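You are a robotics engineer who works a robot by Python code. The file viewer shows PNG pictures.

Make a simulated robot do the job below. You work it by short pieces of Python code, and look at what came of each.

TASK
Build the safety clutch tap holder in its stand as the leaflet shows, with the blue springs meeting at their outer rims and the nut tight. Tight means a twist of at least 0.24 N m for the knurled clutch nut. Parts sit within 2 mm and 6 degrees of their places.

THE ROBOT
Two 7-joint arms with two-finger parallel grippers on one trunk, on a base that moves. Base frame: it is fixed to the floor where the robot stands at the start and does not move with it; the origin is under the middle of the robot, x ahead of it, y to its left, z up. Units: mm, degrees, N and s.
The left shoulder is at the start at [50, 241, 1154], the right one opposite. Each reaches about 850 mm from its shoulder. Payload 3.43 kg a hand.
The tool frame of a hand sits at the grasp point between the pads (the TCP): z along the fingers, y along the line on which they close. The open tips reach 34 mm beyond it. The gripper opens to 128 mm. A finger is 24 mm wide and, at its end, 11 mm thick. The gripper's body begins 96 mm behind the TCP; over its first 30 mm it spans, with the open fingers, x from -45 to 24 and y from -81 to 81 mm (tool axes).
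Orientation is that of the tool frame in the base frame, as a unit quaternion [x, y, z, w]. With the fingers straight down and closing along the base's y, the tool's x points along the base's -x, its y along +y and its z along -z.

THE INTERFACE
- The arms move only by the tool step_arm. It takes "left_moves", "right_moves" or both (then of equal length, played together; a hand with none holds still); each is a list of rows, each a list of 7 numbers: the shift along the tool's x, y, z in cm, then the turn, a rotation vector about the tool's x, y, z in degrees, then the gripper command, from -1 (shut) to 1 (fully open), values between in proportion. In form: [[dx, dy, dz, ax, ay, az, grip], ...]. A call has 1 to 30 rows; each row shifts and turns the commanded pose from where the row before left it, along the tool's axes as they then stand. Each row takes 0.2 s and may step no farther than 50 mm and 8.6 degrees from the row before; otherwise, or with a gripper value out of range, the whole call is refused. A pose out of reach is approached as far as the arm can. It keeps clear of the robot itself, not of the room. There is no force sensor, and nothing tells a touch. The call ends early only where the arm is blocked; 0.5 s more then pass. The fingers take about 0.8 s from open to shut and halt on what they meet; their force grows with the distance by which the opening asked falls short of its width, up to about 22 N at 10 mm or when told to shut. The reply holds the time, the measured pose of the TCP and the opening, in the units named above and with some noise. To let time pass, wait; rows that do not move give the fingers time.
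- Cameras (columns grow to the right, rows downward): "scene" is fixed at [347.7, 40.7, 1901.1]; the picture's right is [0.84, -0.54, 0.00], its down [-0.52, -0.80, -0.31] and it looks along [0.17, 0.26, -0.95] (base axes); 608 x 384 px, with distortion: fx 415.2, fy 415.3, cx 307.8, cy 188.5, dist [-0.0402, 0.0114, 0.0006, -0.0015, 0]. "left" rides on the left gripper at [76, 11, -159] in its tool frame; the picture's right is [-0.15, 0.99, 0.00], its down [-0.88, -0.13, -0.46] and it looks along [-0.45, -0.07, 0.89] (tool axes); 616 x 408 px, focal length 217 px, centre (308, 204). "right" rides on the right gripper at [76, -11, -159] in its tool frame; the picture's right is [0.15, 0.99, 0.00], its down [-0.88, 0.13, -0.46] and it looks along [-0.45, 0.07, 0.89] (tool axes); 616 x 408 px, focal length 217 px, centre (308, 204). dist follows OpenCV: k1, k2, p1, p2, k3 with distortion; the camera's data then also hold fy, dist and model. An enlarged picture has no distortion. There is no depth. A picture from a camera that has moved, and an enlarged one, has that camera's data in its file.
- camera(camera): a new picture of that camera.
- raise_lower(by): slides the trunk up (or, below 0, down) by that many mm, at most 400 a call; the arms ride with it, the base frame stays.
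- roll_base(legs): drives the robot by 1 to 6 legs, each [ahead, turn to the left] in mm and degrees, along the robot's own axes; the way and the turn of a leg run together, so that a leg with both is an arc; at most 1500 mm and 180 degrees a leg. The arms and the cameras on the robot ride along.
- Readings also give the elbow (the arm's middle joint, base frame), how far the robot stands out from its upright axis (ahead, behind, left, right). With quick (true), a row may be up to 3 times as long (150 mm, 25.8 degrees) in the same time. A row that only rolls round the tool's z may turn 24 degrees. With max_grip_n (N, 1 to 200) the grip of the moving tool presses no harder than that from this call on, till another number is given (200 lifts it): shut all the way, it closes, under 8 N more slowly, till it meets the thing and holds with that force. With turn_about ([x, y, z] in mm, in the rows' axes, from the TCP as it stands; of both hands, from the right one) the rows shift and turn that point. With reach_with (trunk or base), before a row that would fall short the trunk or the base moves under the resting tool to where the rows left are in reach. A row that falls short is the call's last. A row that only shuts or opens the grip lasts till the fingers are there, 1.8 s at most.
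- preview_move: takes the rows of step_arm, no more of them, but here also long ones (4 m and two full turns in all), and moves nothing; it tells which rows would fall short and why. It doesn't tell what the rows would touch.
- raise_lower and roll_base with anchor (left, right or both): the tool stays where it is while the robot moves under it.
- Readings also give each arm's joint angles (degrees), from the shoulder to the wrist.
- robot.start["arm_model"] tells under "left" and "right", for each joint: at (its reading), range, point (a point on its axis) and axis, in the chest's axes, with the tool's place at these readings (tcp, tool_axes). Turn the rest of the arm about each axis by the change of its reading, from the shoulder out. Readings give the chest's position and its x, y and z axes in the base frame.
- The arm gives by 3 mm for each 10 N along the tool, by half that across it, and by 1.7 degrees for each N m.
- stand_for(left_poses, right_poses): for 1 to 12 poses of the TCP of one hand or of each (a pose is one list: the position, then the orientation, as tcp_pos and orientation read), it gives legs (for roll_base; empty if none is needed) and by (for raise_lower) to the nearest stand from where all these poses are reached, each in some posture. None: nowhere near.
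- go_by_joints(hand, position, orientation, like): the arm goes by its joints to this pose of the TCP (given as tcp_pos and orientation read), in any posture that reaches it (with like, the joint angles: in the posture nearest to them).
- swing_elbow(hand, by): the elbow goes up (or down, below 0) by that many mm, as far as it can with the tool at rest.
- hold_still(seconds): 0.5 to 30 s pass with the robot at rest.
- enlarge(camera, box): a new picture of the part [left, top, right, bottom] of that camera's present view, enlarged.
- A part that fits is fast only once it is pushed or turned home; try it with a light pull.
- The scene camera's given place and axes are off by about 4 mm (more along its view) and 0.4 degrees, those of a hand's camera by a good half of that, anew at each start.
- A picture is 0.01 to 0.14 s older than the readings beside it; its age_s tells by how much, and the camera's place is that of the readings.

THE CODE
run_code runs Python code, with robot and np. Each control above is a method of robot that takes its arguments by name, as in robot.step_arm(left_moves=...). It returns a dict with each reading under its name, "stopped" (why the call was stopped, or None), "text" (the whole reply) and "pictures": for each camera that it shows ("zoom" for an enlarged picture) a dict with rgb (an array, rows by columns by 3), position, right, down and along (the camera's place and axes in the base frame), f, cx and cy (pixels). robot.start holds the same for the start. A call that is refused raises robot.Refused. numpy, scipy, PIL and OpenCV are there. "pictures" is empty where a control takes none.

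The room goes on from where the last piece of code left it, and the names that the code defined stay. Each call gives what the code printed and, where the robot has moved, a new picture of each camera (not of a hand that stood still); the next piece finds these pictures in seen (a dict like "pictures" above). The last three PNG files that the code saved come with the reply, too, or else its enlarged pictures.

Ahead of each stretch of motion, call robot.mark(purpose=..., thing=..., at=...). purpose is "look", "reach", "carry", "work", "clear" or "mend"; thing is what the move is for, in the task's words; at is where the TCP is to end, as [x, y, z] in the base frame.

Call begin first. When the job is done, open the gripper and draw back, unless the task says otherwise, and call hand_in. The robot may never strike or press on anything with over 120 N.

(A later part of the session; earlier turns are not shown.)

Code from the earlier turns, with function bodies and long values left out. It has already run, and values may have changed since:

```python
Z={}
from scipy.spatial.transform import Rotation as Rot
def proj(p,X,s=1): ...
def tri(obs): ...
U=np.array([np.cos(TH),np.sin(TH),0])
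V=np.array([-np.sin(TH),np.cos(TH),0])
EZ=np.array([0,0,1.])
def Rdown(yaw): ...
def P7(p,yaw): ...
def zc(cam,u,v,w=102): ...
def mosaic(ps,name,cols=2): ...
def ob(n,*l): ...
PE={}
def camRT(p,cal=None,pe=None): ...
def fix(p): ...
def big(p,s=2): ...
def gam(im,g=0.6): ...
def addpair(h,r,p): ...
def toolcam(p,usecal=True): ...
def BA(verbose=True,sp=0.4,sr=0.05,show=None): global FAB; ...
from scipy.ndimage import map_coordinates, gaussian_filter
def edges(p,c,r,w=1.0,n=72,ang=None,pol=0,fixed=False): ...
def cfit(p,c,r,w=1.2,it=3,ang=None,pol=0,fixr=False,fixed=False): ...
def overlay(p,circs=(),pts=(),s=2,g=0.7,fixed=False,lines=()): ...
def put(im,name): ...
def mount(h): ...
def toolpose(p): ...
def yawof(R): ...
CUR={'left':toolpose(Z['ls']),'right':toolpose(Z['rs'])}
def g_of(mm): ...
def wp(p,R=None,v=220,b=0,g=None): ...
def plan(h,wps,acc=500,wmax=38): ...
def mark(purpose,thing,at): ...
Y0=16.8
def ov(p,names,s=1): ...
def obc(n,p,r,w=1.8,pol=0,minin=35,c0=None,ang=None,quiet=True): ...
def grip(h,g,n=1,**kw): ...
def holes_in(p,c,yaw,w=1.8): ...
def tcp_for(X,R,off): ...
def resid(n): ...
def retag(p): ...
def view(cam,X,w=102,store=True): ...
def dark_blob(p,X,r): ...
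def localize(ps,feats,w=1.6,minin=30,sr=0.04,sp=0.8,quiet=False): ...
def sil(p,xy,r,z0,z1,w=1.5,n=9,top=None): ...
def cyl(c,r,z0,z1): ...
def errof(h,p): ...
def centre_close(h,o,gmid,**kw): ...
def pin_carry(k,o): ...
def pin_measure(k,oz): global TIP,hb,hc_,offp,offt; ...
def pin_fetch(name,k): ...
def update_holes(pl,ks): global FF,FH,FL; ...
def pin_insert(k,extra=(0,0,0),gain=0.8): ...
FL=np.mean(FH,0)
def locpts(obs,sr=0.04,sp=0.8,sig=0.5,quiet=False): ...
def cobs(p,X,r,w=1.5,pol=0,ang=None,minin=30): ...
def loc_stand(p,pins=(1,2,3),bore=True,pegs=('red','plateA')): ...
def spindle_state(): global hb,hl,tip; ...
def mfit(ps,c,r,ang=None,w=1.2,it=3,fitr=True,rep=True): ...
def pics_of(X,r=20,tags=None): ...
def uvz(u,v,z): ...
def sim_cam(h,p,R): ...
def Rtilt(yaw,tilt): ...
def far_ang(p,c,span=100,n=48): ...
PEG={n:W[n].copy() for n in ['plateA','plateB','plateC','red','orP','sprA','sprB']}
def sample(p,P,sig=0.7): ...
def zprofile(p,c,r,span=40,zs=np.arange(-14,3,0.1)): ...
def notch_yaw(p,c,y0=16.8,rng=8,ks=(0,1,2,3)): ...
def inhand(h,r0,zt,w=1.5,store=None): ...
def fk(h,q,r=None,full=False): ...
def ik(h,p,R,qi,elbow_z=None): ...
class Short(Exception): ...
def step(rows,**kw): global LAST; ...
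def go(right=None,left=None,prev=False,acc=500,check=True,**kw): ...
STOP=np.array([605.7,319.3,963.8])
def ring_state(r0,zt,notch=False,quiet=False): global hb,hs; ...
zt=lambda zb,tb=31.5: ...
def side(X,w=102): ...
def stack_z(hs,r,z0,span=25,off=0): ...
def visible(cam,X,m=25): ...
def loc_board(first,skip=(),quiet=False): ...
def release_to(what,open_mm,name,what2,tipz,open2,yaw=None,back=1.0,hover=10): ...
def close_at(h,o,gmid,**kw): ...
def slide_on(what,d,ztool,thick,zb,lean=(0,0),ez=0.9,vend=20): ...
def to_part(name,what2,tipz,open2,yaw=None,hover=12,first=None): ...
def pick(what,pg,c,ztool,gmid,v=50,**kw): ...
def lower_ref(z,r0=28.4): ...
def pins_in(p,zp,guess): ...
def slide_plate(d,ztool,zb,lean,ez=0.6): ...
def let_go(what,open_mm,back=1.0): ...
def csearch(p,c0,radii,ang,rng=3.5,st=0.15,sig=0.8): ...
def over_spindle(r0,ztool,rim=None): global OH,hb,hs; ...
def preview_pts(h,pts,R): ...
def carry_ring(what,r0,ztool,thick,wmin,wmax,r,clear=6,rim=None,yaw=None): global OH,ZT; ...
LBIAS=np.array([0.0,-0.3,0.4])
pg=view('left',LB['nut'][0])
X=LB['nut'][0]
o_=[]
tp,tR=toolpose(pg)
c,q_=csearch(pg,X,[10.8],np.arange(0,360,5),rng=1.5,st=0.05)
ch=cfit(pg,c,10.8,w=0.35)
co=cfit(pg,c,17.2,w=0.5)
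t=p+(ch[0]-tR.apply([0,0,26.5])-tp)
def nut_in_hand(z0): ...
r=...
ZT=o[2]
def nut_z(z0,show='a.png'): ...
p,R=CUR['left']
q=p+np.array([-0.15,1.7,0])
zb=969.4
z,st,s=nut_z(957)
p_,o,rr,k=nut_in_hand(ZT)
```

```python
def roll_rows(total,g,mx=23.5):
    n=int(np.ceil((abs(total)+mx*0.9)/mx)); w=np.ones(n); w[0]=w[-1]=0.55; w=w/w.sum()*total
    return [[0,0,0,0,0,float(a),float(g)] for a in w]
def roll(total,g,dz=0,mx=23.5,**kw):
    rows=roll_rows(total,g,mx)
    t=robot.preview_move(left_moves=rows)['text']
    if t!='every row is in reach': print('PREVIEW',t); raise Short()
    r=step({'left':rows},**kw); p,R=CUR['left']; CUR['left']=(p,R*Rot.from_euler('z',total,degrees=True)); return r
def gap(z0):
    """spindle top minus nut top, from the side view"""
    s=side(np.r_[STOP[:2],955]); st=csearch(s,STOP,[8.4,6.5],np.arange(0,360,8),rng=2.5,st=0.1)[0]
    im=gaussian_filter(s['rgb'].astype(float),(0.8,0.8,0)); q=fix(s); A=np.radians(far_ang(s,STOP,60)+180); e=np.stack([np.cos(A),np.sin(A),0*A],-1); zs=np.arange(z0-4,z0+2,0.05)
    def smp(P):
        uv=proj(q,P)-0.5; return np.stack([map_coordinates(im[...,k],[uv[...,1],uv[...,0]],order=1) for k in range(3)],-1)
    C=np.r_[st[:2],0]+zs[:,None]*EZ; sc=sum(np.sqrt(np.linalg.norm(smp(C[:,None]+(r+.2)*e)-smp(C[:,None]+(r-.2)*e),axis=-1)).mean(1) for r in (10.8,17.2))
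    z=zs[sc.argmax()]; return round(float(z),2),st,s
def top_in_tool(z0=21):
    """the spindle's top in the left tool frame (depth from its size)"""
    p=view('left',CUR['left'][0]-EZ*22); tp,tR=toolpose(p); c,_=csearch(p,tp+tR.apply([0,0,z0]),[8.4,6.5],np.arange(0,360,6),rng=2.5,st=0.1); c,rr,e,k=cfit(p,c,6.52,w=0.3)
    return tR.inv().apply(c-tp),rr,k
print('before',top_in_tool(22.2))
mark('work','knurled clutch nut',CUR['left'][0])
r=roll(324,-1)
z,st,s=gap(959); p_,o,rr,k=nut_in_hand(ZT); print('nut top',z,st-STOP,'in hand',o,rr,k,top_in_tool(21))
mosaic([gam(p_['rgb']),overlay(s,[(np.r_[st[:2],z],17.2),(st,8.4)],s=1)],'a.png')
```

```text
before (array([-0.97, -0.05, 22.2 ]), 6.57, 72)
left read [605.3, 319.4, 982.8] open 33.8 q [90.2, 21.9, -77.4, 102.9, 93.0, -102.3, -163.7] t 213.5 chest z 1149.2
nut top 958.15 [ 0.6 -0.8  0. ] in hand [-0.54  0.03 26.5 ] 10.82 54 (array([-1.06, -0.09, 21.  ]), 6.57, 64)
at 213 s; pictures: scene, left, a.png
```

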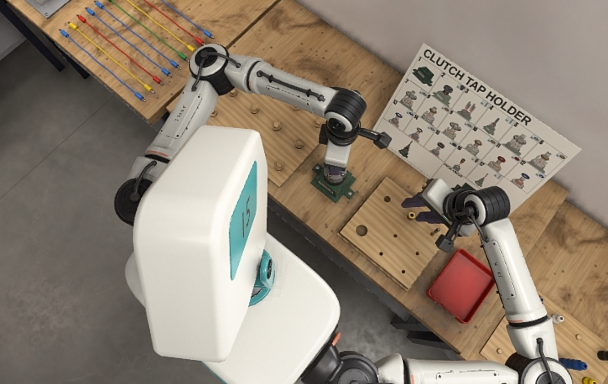

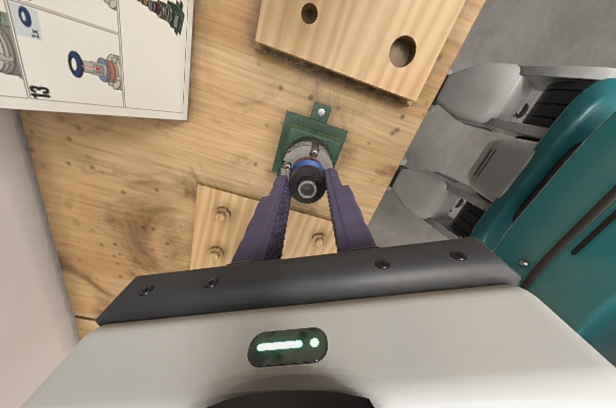

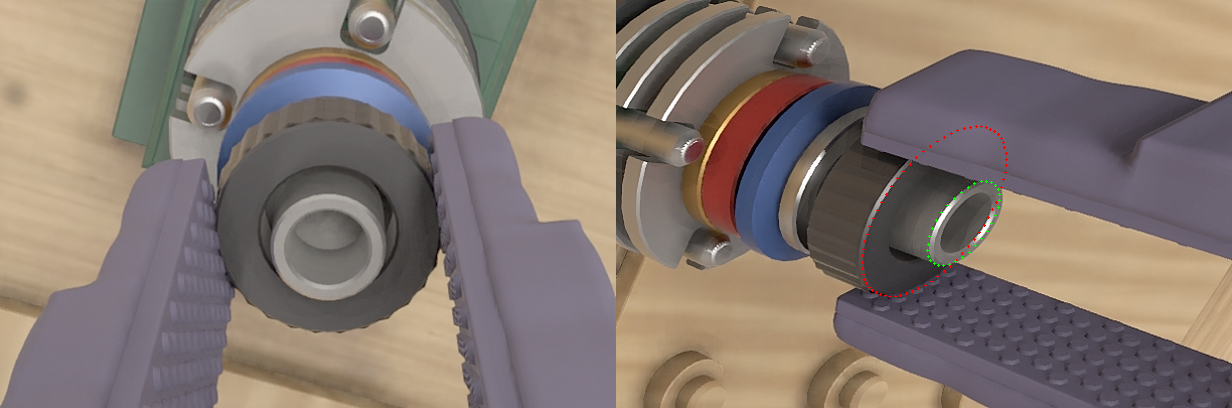

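```python
HELIX=[True]
def stroke(total,lift=0.0,dxy=(0,0),back=None,mx=23.5):
    p,R=CUR['left']; back=total if back is None else back
    mark('work','knurled clutch nut',p)
    rows=[]
    sh=R.inv().apply([dxy[0],dxy[1],lift])/10
    if np.abs(sh).max()>0: rows.append([float(sh[0]),float(sh[1]),float(sh[2]),0,0,0,-1.0])
    rows+=[[0,0,0,0,0,0,g_of(45)]]+roll_rows(-back,g_of(45))+[[0,0,0,0,0,0,-1.0]]
    t=robot.preview_move(left_moves=rows)['text']
    if t!='every row is in reach': print('PREVIEW',t); raise Short()
    r=step({'left':rows}); CUR['left']=(p+np.array([dxy[0],dxy[1],lift]),R*Rot.from_euler('z',-back,degrees=True))
    if not 32<r['left_opening']<38: print('grip?'); raise Short()
    return screw(total,mx)
def screw(total,mx=23.5,pitch=1.5):
    p,R=CUR['left']; rows=roll_rows(total,-1,mx); dz=total/360*pitch
    hel=[[0,0,r_[5]/360*pitch/10,0,0,r_[5],-1.0] for r_ in rows]
    t=robot.preview_move(left_moves=rows)['text']
    if t!='every row is in reach': print('PREVIEW',t); raise Short()
    if HELIX[0]:
        try: r=step({'left':hel})
        except robot.Refused as ex: print('refused:',ex); HELIX[0]=False
    if not HELIX[0]: r=step({'left':[[0,0,dz/10,0,0,rows[0][5]*0.5,-1.0],[0,0,0,0,0,rows[0][5]*0.5,-1.0]]+rows[1:]})
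    CUR['left']=(p-EZ*dz,R*Rot.from_euler('z',total,degrees=True)); return r
def nut_report(zg):
    z,st,s=gap(zg); p_,o,rr,k=nut_in_hand(ZT); tt=top_in_tool(o[2]-(963.8-z)); print('nut top',z,(st-STOP)[:2],'in hand',o,k,'spindle top in tool',tt)
    mosaic([gam(p_['rgb']),overlay(s,[(np.r_[st[:2],z],17.2),(st,8.4)],s=1)],'a.png'); return z
stroke(326,lift=1.5,back=326); z=nut_report(957.5)
if 956<z<957.6:
    stroke(326); z=nut_report(z)
```

```text
left read [604.4, 320.3, 982.5] open 33.8 q [98.7, 23.2, -87.2, 103.0, 99.1, -94.1, 161.2] t 218.5 chest z 1149.7
left read [604.1, 320.3, 983.4] open 33.8 q [90.3, 22.3, -77.8, 102.9, 93.2, -101.8, -164.1] t 222.1 chest z 1149.0
nut top 956.85 [ 1.  -0.2] in hand [ 0.45  0.02 26.67] 50 spindle top in tool (array([-0.04, -0.11, 19.72]), 6.57, 63)
left read [604.8, 321.6, 982.8] open 34.1 q [97.3, 23.2, -86.3, 103.2, 98.0, -94.7, 161.5] t 227.1 chest z 1151.9
left read [603.7, 320.5, 982.3] open 34.0 q [90.0, 22.4, -77.7, 103.3, 92.9, -101.8, -163.9] t 230.5 chest z 1150.1
nut top 955.45 [ 0.8 -0.5] in hand [ 0.77  0.02 27.19] 53 spindle top in tool (array([ 0.35, -0.11, 18.84]), 6.56, 63)
at 230 s; pictures: scene, a.png
```

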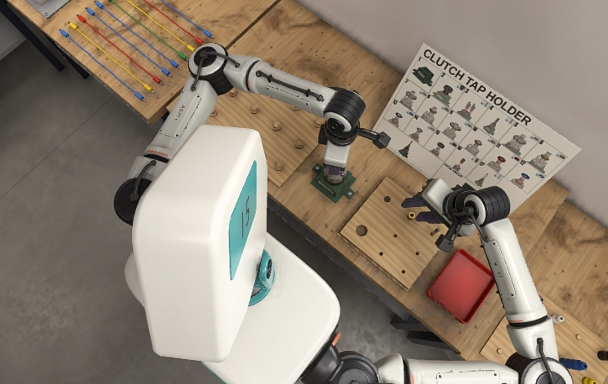

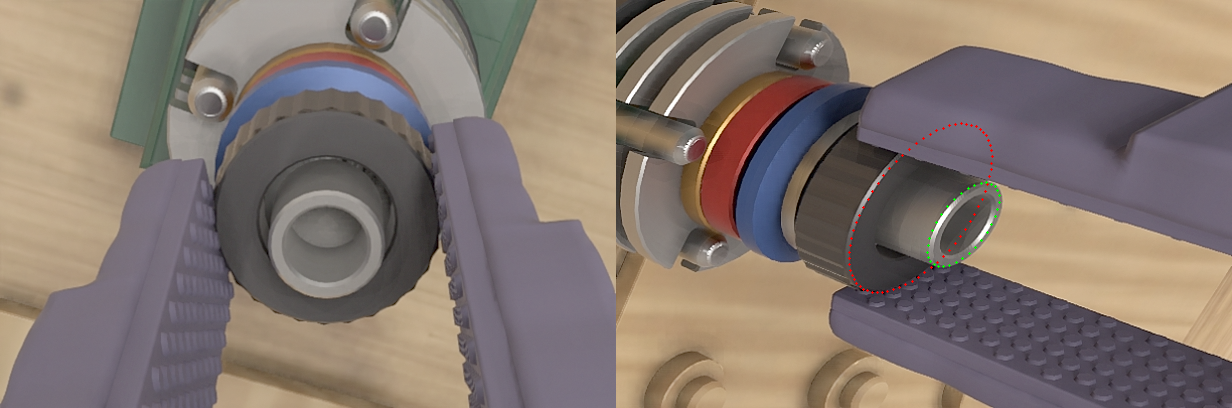

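```python
stroke(326,lift=-0.4); z=nut_report(955)
if 953.6<z<954.7:
    stroke(326); z=nut_report(z)
def edge_z(s,st,r0,z0,z1,off=35,span=10):
    A=np.radians(far_ang(s,FL,span,25)+180+off); e=np.stack([np.cos(A),np.sin(A),0*A],-1); zs=np.arange(z0,z1,0.05)
    v=sample(s,np.r_[st[:2],0]+r0*e[None]+zs[:,None,None]*EZ); g=np.linalg.norm(np.gradient(v,axis=0),axis=-1).mean(1)
    from scipy.signal import find_peaks
    k,_=find_peaks(g,prominence=g.max()*0.1); return [(round(float(zs[i]),1),round(float(g[i]),1)) for i in k]
z,st,s=gap(z+1); print('nut',edge_z(s,st,17.8,938,956,off=25),'\nwasher',edge_z(s,st,15.3,933,943,off=25),'\nsprings',edge_z(s,st,19,926,936,off=25))
put(gam(big(s,3),0.55)[200:1000,300:1500],'b.png')
```

```text
left read [604.1, 321.4, 981.7] open 34.0 q [96.6, 23.3, -85.5, 103.2, 97.6, -95.3, 161.7] t 235.5 chest z 1150.1
left read [605.6, 320.3, 978.6] open 34.0 q [89.5, 22.3, -77.8, 103.0, 92.5, -101.6, -164.1] t 238.9 chest z 1151.0
nut top 954.1 [ 1.6 -0.1] in hand [ 0.45  0.24 26.33] 52 spindle top in tool (array([ 0.17, -0.12, 16.63]), 6.58, 65)
left read [605.4, 321.2, 981.0] open 33.8 q [97.1, 23.4, -86.1, 103.4, 97.7, -94.7, 161.8] t 243.6 chest z 1150.1
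left read [605.1, 318.7, 977.2] open 34.2 q [89.3, 22.2, -77.9, 103.3, 92.2, -101.5, -163.4] t 247.0 chest z 1152.0
nut top 952.25 [ 0.4 -0.6] in hand [-1.2   0.01 27.7 ] 45 spindle top in tool (array([-1.16, -0.13, 16.15]), 6.58, 64)
nut [(939.2, 10.6), (941.7, 8.2), (952.7, 6.7), (953.5, 6.7)] 
washer [(937.3, 11.0), (939.9, 7.7)] 
springs [(929.9, 7.3), (931.0, 9.1), (934.9, 3.0)]
at 247 s; pictures: scene, left, a.png, b.png
```

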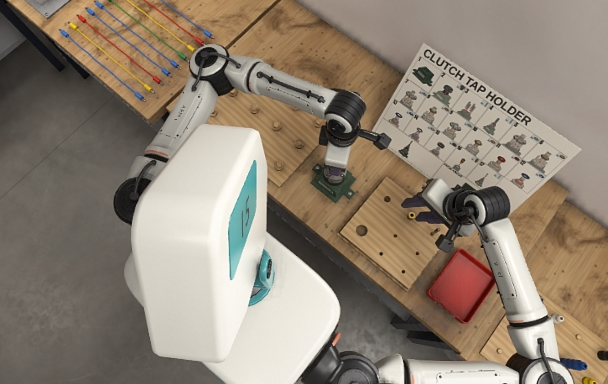

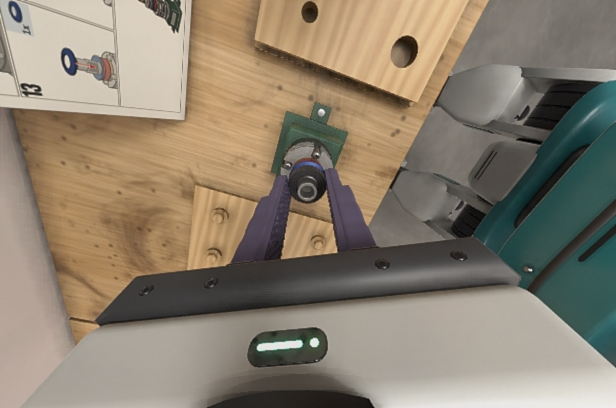

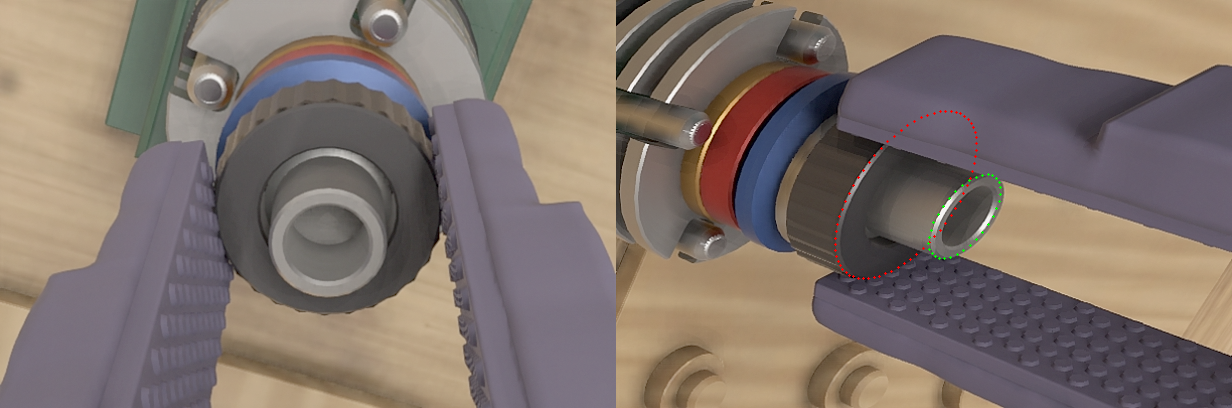

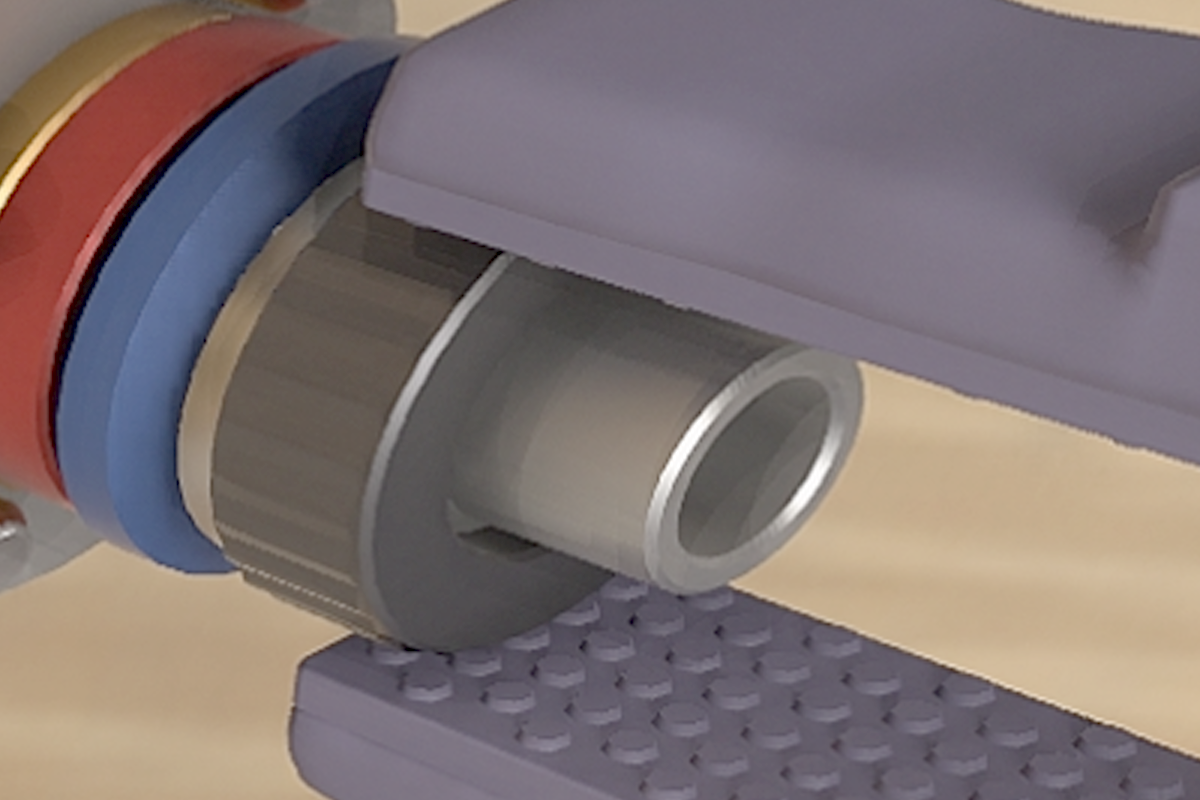

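```python
def knurl(z0=None):
    p,o,rr,k=nut_in_hand(ZT if z0 is None else z0); tp,tR=toolpose(p); out={}
    A=np.radians(np.arange(-52,52,0.25)); prof=[]
    for a0,zz,rs in ((0,5.5,[17.8]),(np.pi,0.6,[17.7,17.9,18.1])):
        v=0
        for r_ in rs:
            for dz in ((-2,0,2) if a0==0 else (0,)):
                P=tp+tR.apply(np.stack([o[0]+r_*np.cos(A+a0),o[1]+r_*np.sin(A+a0),0*A+o[2]+zz+dz],-1)); v=v+sample(p,P).mean(-1)
        v=v-gaussian_filter(v,30); prof.append(v*np.hanning(len(v))**0.5)
    return p,o,A,prof
def kphase(K,N):
    p,o,A,prof=K; c=[(v*np.exp(-1j*N*A)).sum() for v in prof]; return np.array([-np.degrees(np.angle(x))/N for x in c]),np.array([abs(x)/np.abs(v).sum() for x,v in zip(c,prof)])
K=knurl(27.4); print([(N,kphase(K,N)[1].round(2)) for N in (24,26,28,30,32)])
# new grip, then measure before and after half a turn
p,R=CUR['left']; mark('work','knurled clutch nut',p)
rows=[[0,0,0,0,0,0,g_of(45)]]+roll_rows(-326,g_of(45))+[[0,0,0,0,0,0,-1.0]]
r=step({'left':rows}); CUR['left']=(p,R*Rot.from_euler('z',-326,degrees=True))
K0=knurl(27); screw(170); K1=knurl(27)
for N in (28,30): print(N,kphase(K0,N),kphase(K1,N))
print(K0[1],K1[1])
mosaic([gam(K0[0]['rgb'],0.5),gam(K1[0]['rgb'],0.5)],'a.png')
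```

```text
[(24, array([0.46, 0.06])), (26, array([0.32, 0.48])), (28, array([0.39, 0.63])), (30, array([0.59, 0.35])), (32, array([0.3 , 0.12]))]
left read [605.3, 321.1, 977.1] open 33.5 q [96.7, 22.9, -85.9, 102.9, 97.6, -95.4, 161.7] t 252.0 chest z 1148.2
left read [605.5, 321.8, 976.1] open 32.8 q [91.2, 22.6, -80.0, 103.1, 93.7, -99.8, -8.3] t 254.4 chest z 1149.5
28 (array([-2.39,  3.54]), array([0.34, 0.13])) (array([-4.3 ,  5.67]), array([0.37, 0.68]))
30 (array([-3.74,  3.29]), array([0.6 , 0.25])) (array([-5.72,  5.18]), array([0.62, 0.36]))
[ 0.43 -0.08 26.49] [-0.88  0.04 25.64]
at 254 s; pictures: scene, left, a.png
```

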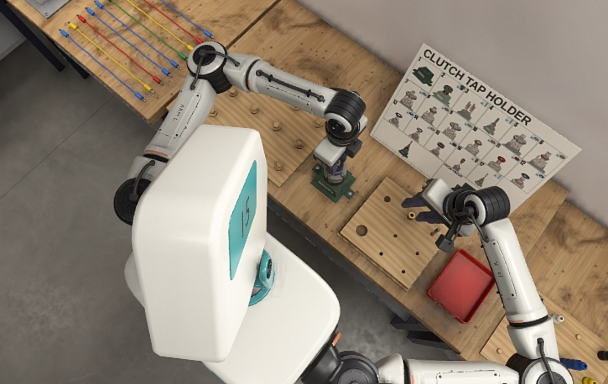

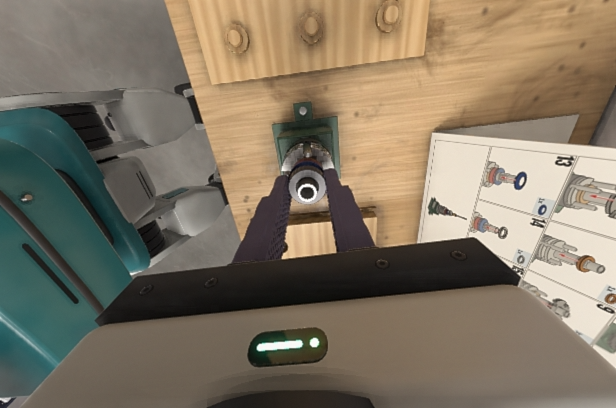

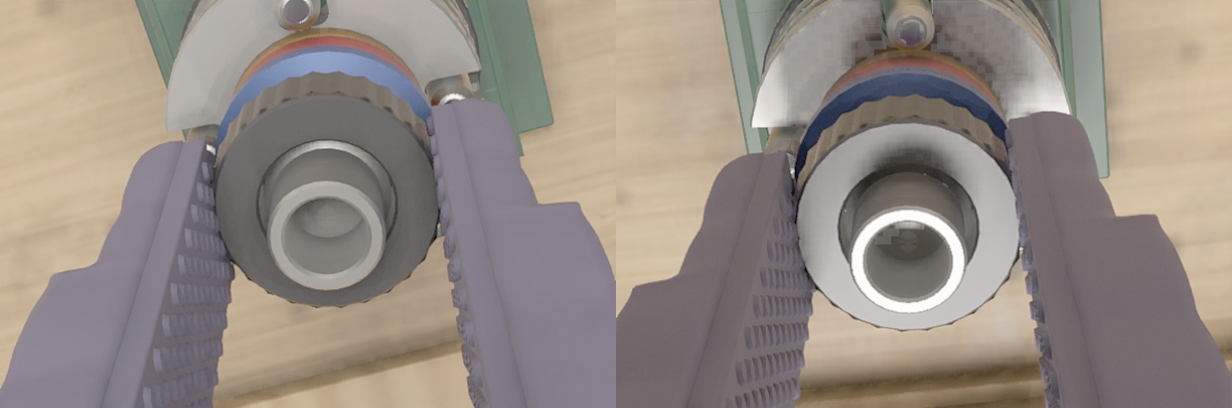

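```python
def strip(K,zz=6.0,r_=17.85):
    p,o=K[0],K[1]; tp,tR=toolpose(p); A=np.radians(np.arange(-60,60,0.1)); Zs=np.arange(-1,13,0.1)
    P=tp+tR.apply(np.stack(np.broadcast_arrays(o[0]+r_*np.cos(A)[None],o[1]+r_*np.sin(A)[None],o[2]+Zs[:,None]),-1).reshape(-1,3)); v=sample(p,P,0.4).reshape(len(Zs),len(A),3)
    v=gam(np.clip(v,0,255),0.6); v[:,600]=[255,0,0]; return v
def yawerr(p): return float(np.degrees((CUR['left'][1].inv()*toolpose(p)[1]).as_rotvec()[2]))
print('yaw lag now',yawerr(K1[0]))
screw(75); K2=knurl(26); print('yaw lag',yawerr(K2[0]),K2[1])
for N in (28,30): print(N,kphase(K1,N),kphase(K2,N))
put(np.vstack([strip(K0),strip(K1),strip(K2)]),'a.png')
z,st,s=gap(952); print(z,st-STOP); mosaic([gam(K2[0]['rgb'],0.5),overlay(s,[(np.r_[st[:2],z],17.2),(st,8.4)],s=1)],'b.png')
```

```text
yaw lag now 0.29948327194617475
left read [606.4, 320.4, 977.4] open 33.0 q [90.2, 22.5, -78.9, 103.3, 92.8, -100.7, -82.9] t 255.9 chest z 1149.8
yaw lag -0.051729919205755356 [-1.95  0.06 25.66]
28 (array([-4.3 ,  5.67]), array([0.37, 0.68])) (array([-2.24, -4.8 ]), array([0.23, 0.36]))
30 (array([-5.72,  5.18]), array([0.62, 0.36])) (array([-3.7 , -5.15]), array([0.62, 0.2 ]))
952.15 [-0.7  0.3  0. ]
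at 256 s; pictures: scene, left, a.png, b.png
```

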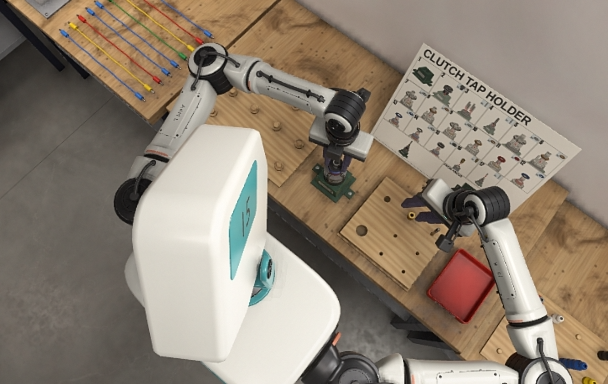

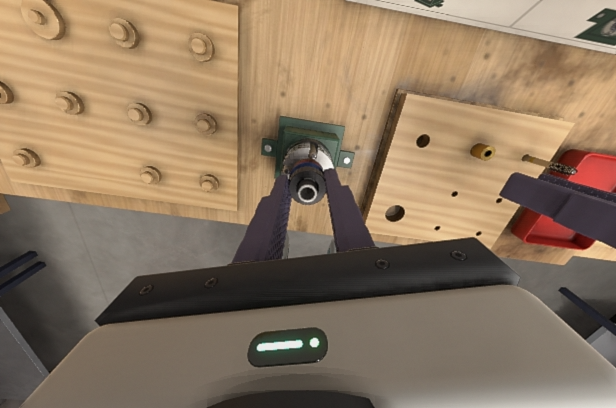

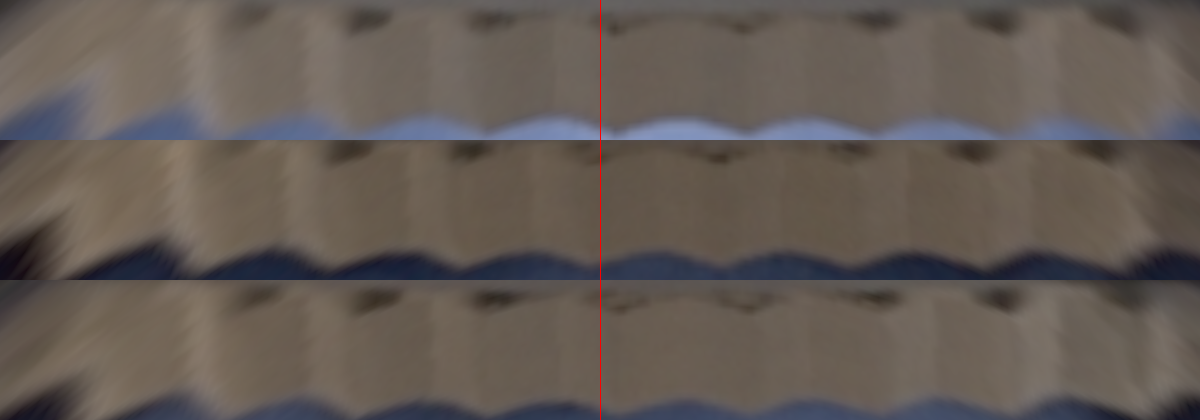

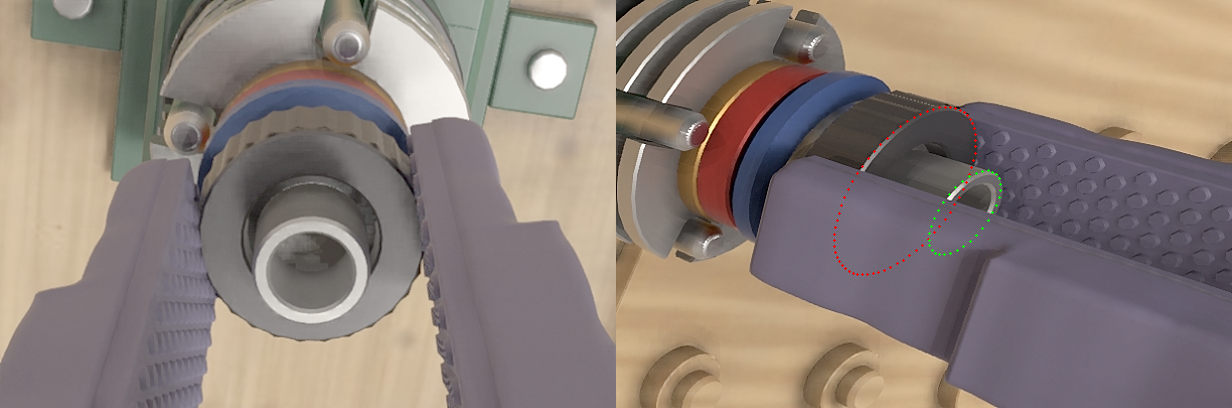

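```python
sA_=side(np.r_[STOP[:2],948]); 
mark('work','knurled clutch nut',CUR['left'][0])
p,R=CUR['left']; step({'left':[[0,0,0,0,0,3.2,-1.0],[0,0,0,0,0,3.2,-1.0]]}); CUR['left']=(p,R*Rot.from_euler('z',6.4,degrees=True))
K3=knurl(26); print('yaw lag',yawerr(K3[0]),K3[1])
put(np.vstack([strip(K2),strip(K3)]),'a.png')
C0=tri([(fix(Z['R1']),652,481,2),(fix(Z['col_r']),305,205,1)])[0]; T0=tri([(fix(Z['R1']),978,649,2),(fix(Z['tap_r']),853-616,233,1)])[0]; print(C0,T0)
cs=side(C0); ts=side(T0-EZ*25); cl=view('left',C0); tl_=view('left',T0-EZ*25)
mosaic([gam(cs['rgb']),gam(ts['rgb']),gam(cl['rgb']),gam(tl_['rgb'])],'b.png')
```

```text
left read [606.8, 320.5, 977.3] open 33.3 q [90.0, 22.4, -78.7, 103.1, 92.6, -100.9, -88.8] t 256.6 chest z 1150.0
yaw lag -0.5727648154254169 [-2.35  0.06 25.49]
[711.61 122.15 866.42] [731.42  55.03 907.22]
at 257 s; pictures: scene, left, a.png, b.png
```

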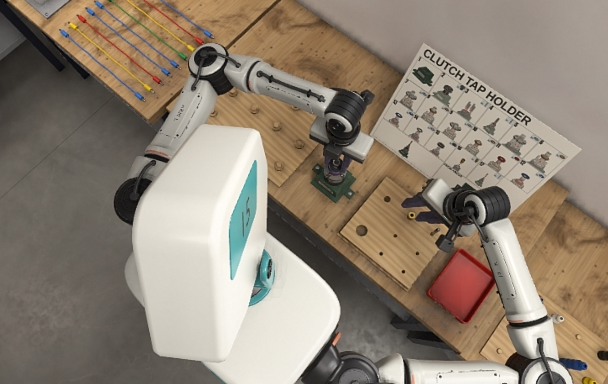

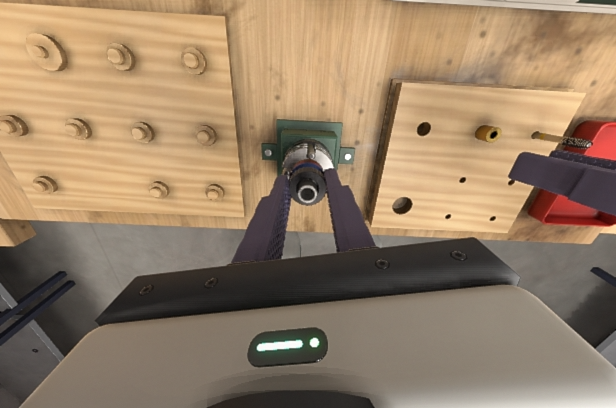

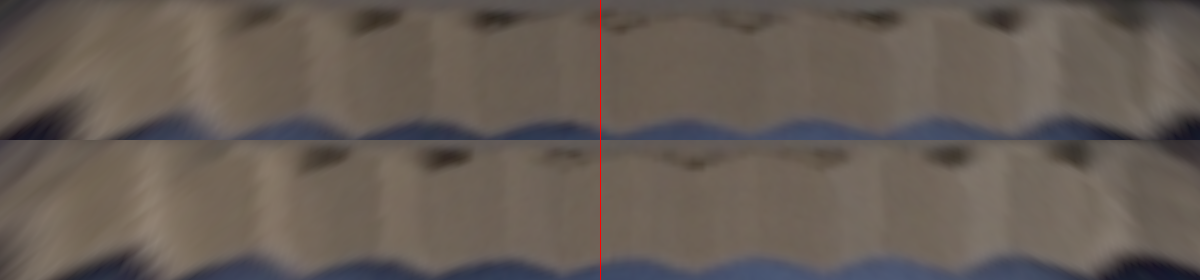

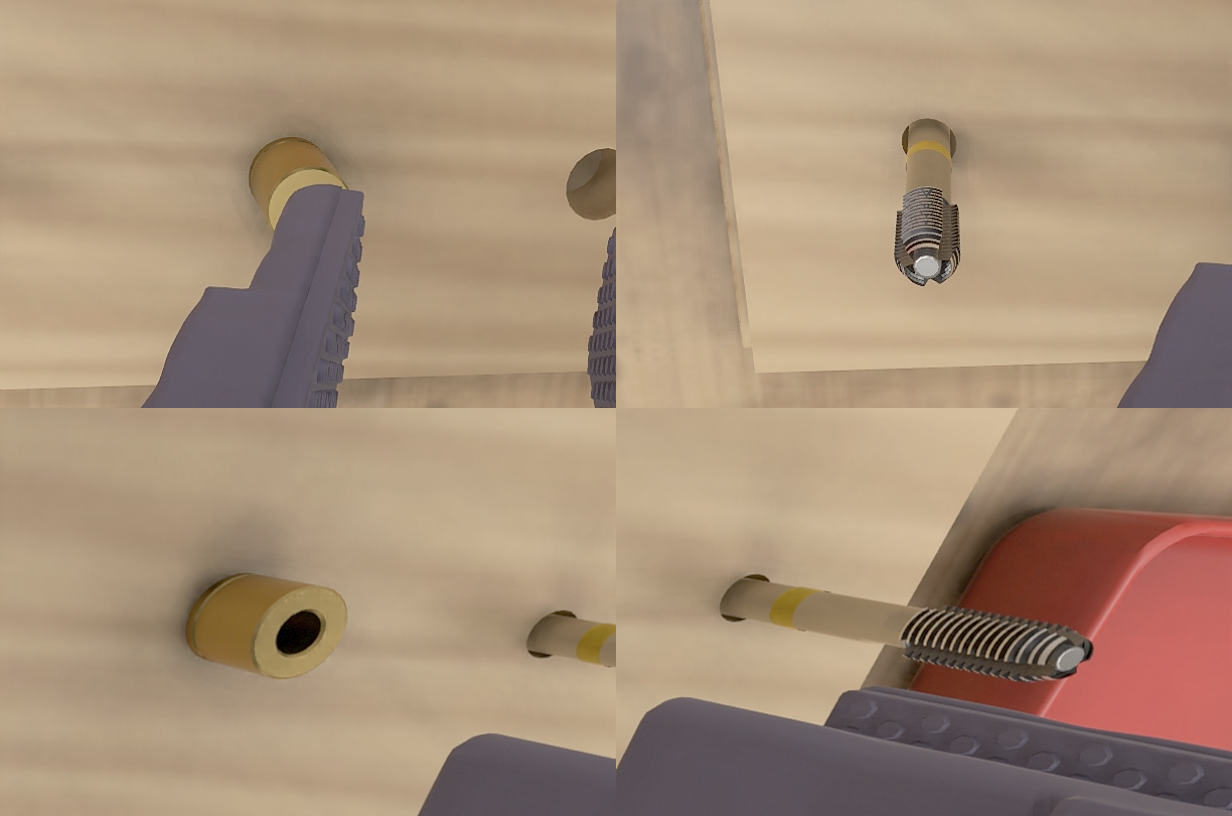

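```python
let_go('knurled clutch nut',50,0)
a=view('left',np.r_[STOP[:2],955]); print('yaw lag, open',yawerr(a)); s=side(np.r_[STOP[:2],945]); Z['nut_done']=s
LP=uvz(645,350,990); RL=Rot.from_rotvec(np.radians(-20)*U)*Rdown(Y0-180)
q=sim_cam('left',LP,RL); print('left cam',q['position']@U,q['position']@V,q['position'][2],[proj(q,np.r_[FL[:2],zz]).round(0) for zz in (885,950,990,1040,1080)])
COL=np.array([711.6,122.15,866.4]); t=COL+EZ*21
p0,R0=CUR['left']; print(yawof(R0))
wl=[wp(np.r_[p0[:2],1030],R0,v=120,b=18),wp(LP+EZ*25-V*70,RL,b=40,g=g_of(60)),wp(LP,RL,v=150)]
wr=[wp(t+EZ*45,Y0,v=120,b=15,g=g_of(36)),wp(t,Y0,v=70)]
mark('reach','brass collet',t)
go(left=wl,right=wr)
pg=view('right',COL); tp,tR=toolpose(pg); c,q_=csearch(pg,COL,[8.7,4.1],np.arange(0,360,6),rng=3.5,st=0.1); ch=cfit(pg,c,4.1,w=0.5); co=cfit(pg,c,8.7,w=0.6); print(tp,ch,co,tR.inv().apply(ch[0]-tp))
sl=view('left',np.r_[FL[:2],935],130)
mosaic([overlay(pg,[(ch[0],ch[1]),(co[0],co[1])],s=1),gam(s['rgb'])],'a.png'); put(gam(big(sl)),'b.png')
```

```text
left read [604.9, 321.3, 977.8] open 50.4 q [90.0, 22.5, -78.7, 103.3, 92.6, -100.9, -89.3] t 257.3 chest z 1150.0
yaw lag, open -0.01577606863311029
left cam 721.123653128835 392.6272447911236 1143.4716491672343 [array([423., 112.]), array([468., 114.]), array([507., 115.]), array([577., 116.]), array([665., 119.])]
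-152.39999999999998
right read [712.6, 123.3, 886.8] open 36.4 q [88.5, 40.2, -92.5, 103.8, -92.2, 87.1, -115.2] t 259.9 chest z 1146.8
left read [516.0, 522.7, 990.1] open 60.4 q [81.6, 72.8, -67.8, 114.8, 108.6, -90.5, -137.7] t 259.9 chest z 1146.8
 aim [711.6  122.15 887.4 ] rows 7
 aim [516.31 521.49 990.  ] rows 10
[714.15 122.92 887.56] (array([712.72, 121.57, 866.4 ]), 4.35, 0.072, 52) (array([713.  , 121.88, 866.4 ]), 8.51, 0.018, 62) [ 1.81 -0.74 21.16]
at 260 s; pictures: scene, right, left, a.png, b.png
```

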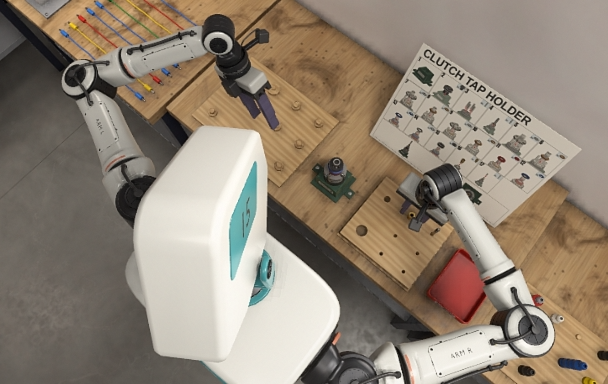

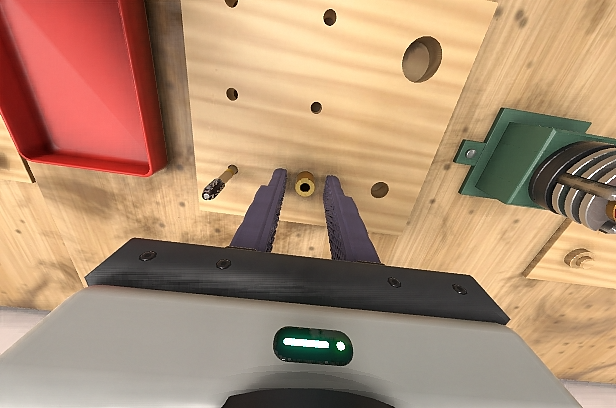

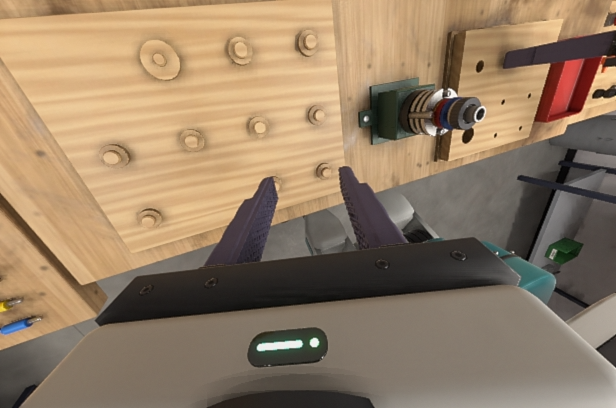

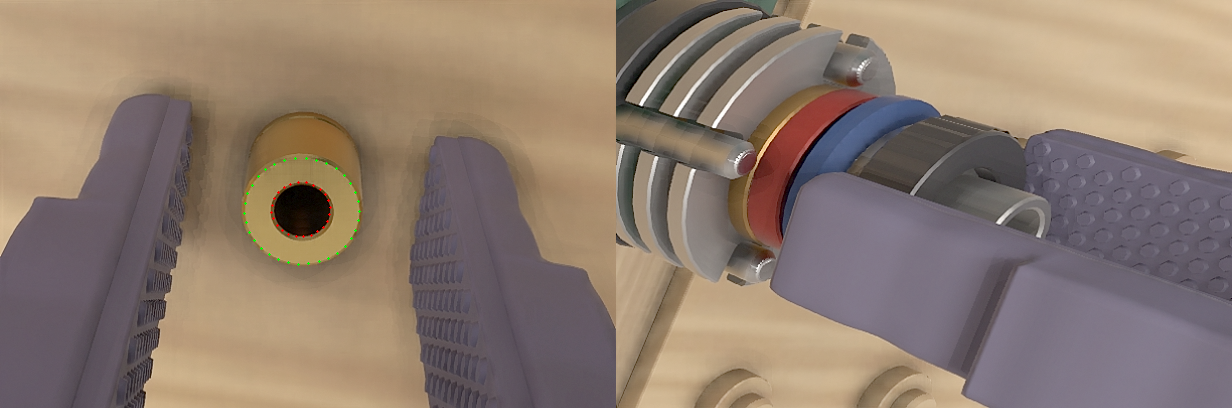

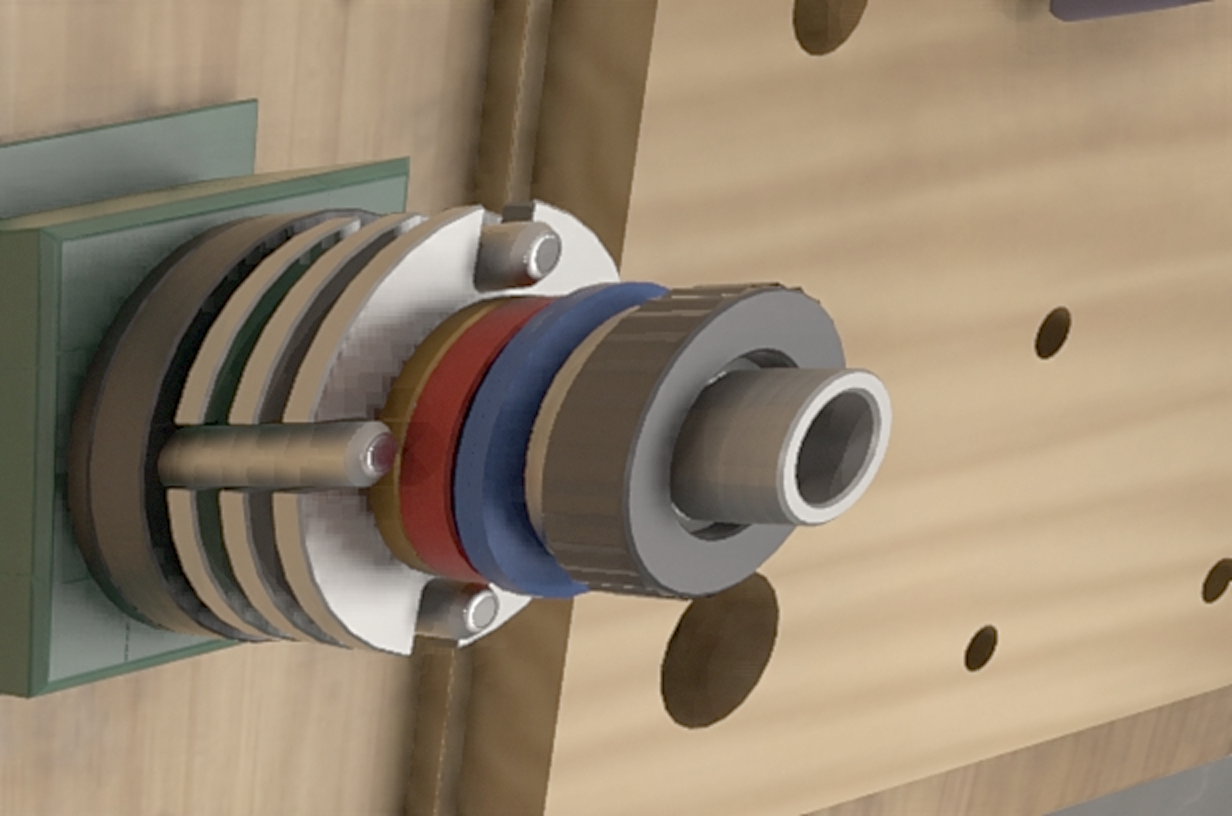

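```python
o=tR.inv().apply(co[0]-tp); print(o)
mark('reach','brass collet',CUR['right'][0])
r=close_at('right',np.array([o[0],o[1],0]),28,max_grip_n=200)
def collet_in_hand(z0=21.2):
    p=view('right',CUR['right'][0]-EZ*z0); tp,tR=toolpose(p); c,q_=csearch(p,tp+tR.apply([0,0,z0]),[8.5,4.5],np.arange(0,360,6),rng=2.5,st=0.08); c,rr,e,k=cfit(p,c,8.5,w=0.35)
    return p,tR.inv().apply(c-tp),rr,k
p_,OC,rr,k=collet_in_hand(); print(OC,rr,k)
if 14<r['right_opening']<19:
    CUR['right']=(CUR['right'][0]+np.array([0.6,0.6,0]),CUR['right'][1])
    p0,R=CUR['right']; hov=np.r_[STOP[:2],1030]-R.apply([OC[0],OC[1],0]); dd=hov-p0; dd[2]=0; dd/=np.linalg.norm(dd)
    mark('carry','brass collet',hov)
    go(right=[wp(p0+EZ*24,R,v=60),wp(p0+EZ*60,R,v=150,b=30),wp(np.r_[hov[:2],1048]-dd*100,R,v=220,b=55),wp(hov+EZ*16,R,v=180,b=15),wp(hov,R,v=70)])
    hb=view('right',np.r_[STOP[:2],985]); hs=view('left',np.r_[STOP[:2],980])
    put(gam(big(hb)),'a.png'); put(gam(big(hs)),'b.png')
```

```text
[ 1.46 -0.52 21.16]
right read [710.9, 121.8, 886.1] open 17.0 q [88.4, 40.5, -92.6, 104.4, -92.4, 87.0, -114.9] t 260.9 chest z 1146.8
[-0.86 -0.06 21.2 ] 8.55 60
right read [602.8, 320.0, 1028.4] open 17.0 q [102.4, 3.3, -84.7, 85.3, -78.3, 97.2, -95.5] t 263.7 chest z 1155.3
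 aim [ 604.86  319.11 1030.  ] rows 12
at 264 s; pictures: scene, right, a.png, b.png
```

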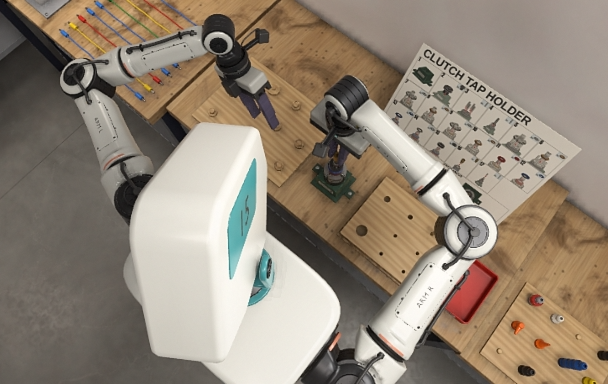

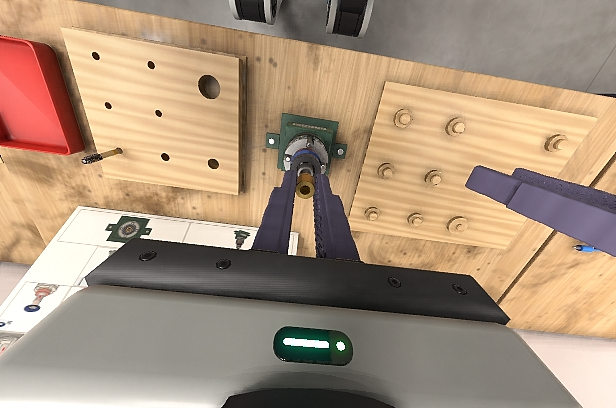

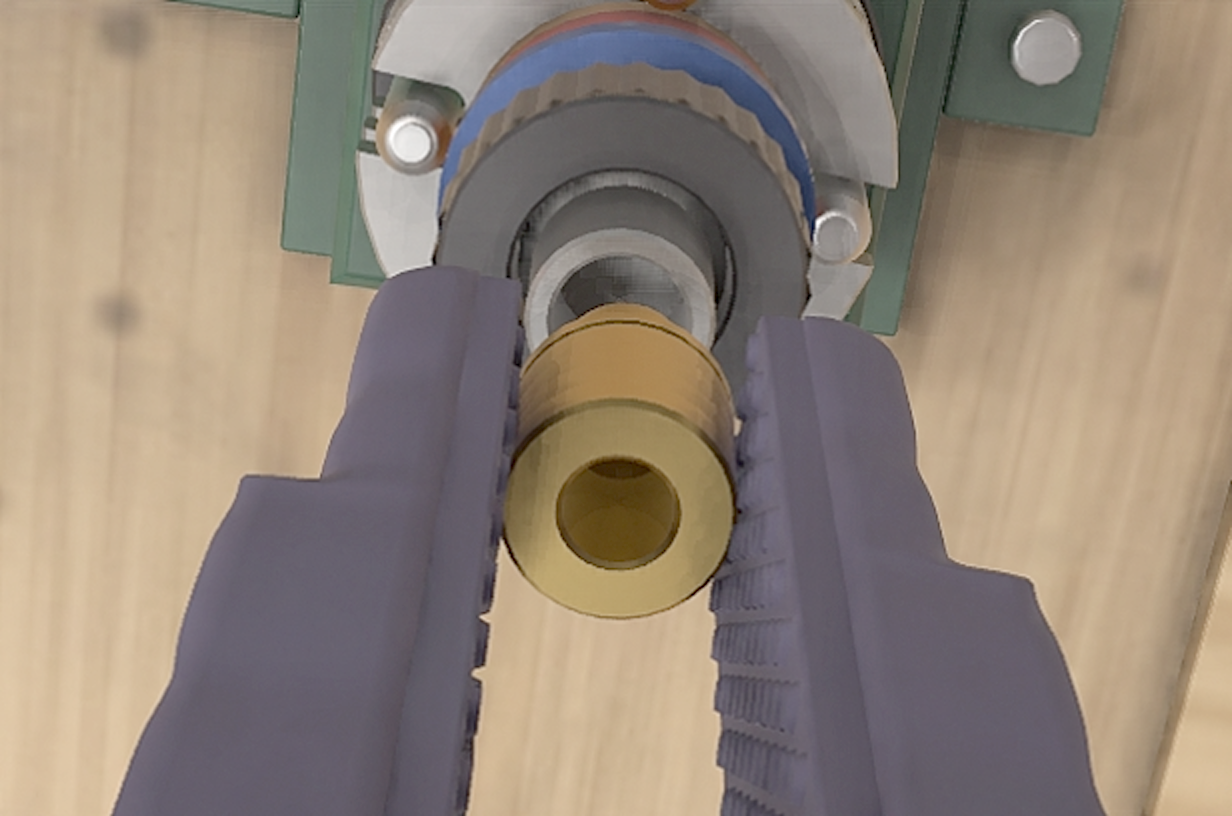

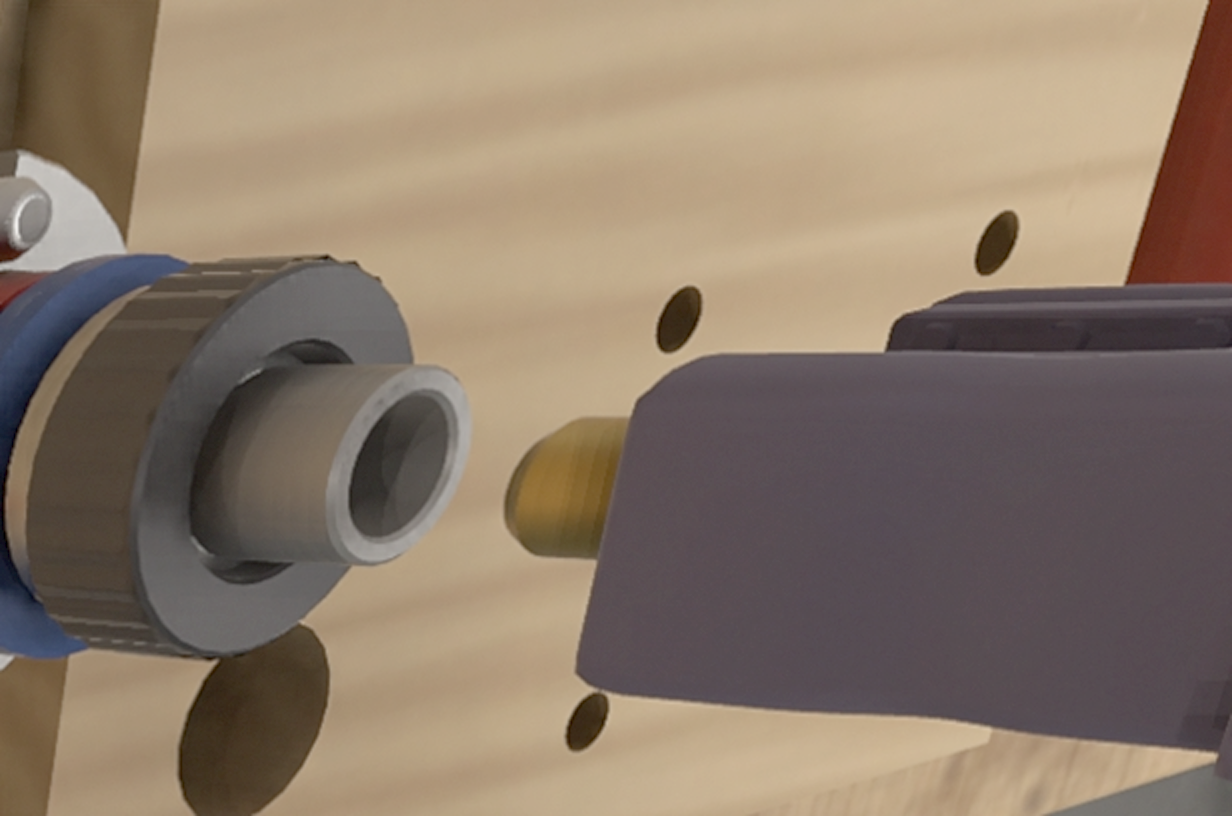

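```python
hb=view('right',[605.5,319.3,990])
hs=view('left',[605.5,319.3,985])
hl=robot.camera(camera='left')['pictures']['left']; hr=robot.camera(camera='right')['pictures']['right']
put(gam(big(hb,2),0.7),'a.png'); put(gam(big(hs,2),0.7),'b.png'); mosaic([hl,hr],'c.png')
print(fix(hs)['position'],fix(hb)['position'],toolpose(hb))
```

```text
[ 573.56  583.54 1144.47] [ 532.37  289.32 1187.31] (array([ 603.83,  319.52, 1028.75]), Rotation.from_matrix(array([[-0.96, -0.29,  0.  ],
                            [-0.29,  0.96, -0.01],
                            [-0.  , -0.01, -1.  ]])))
at 264 s; pictures: a.png, b.png, c.png
```

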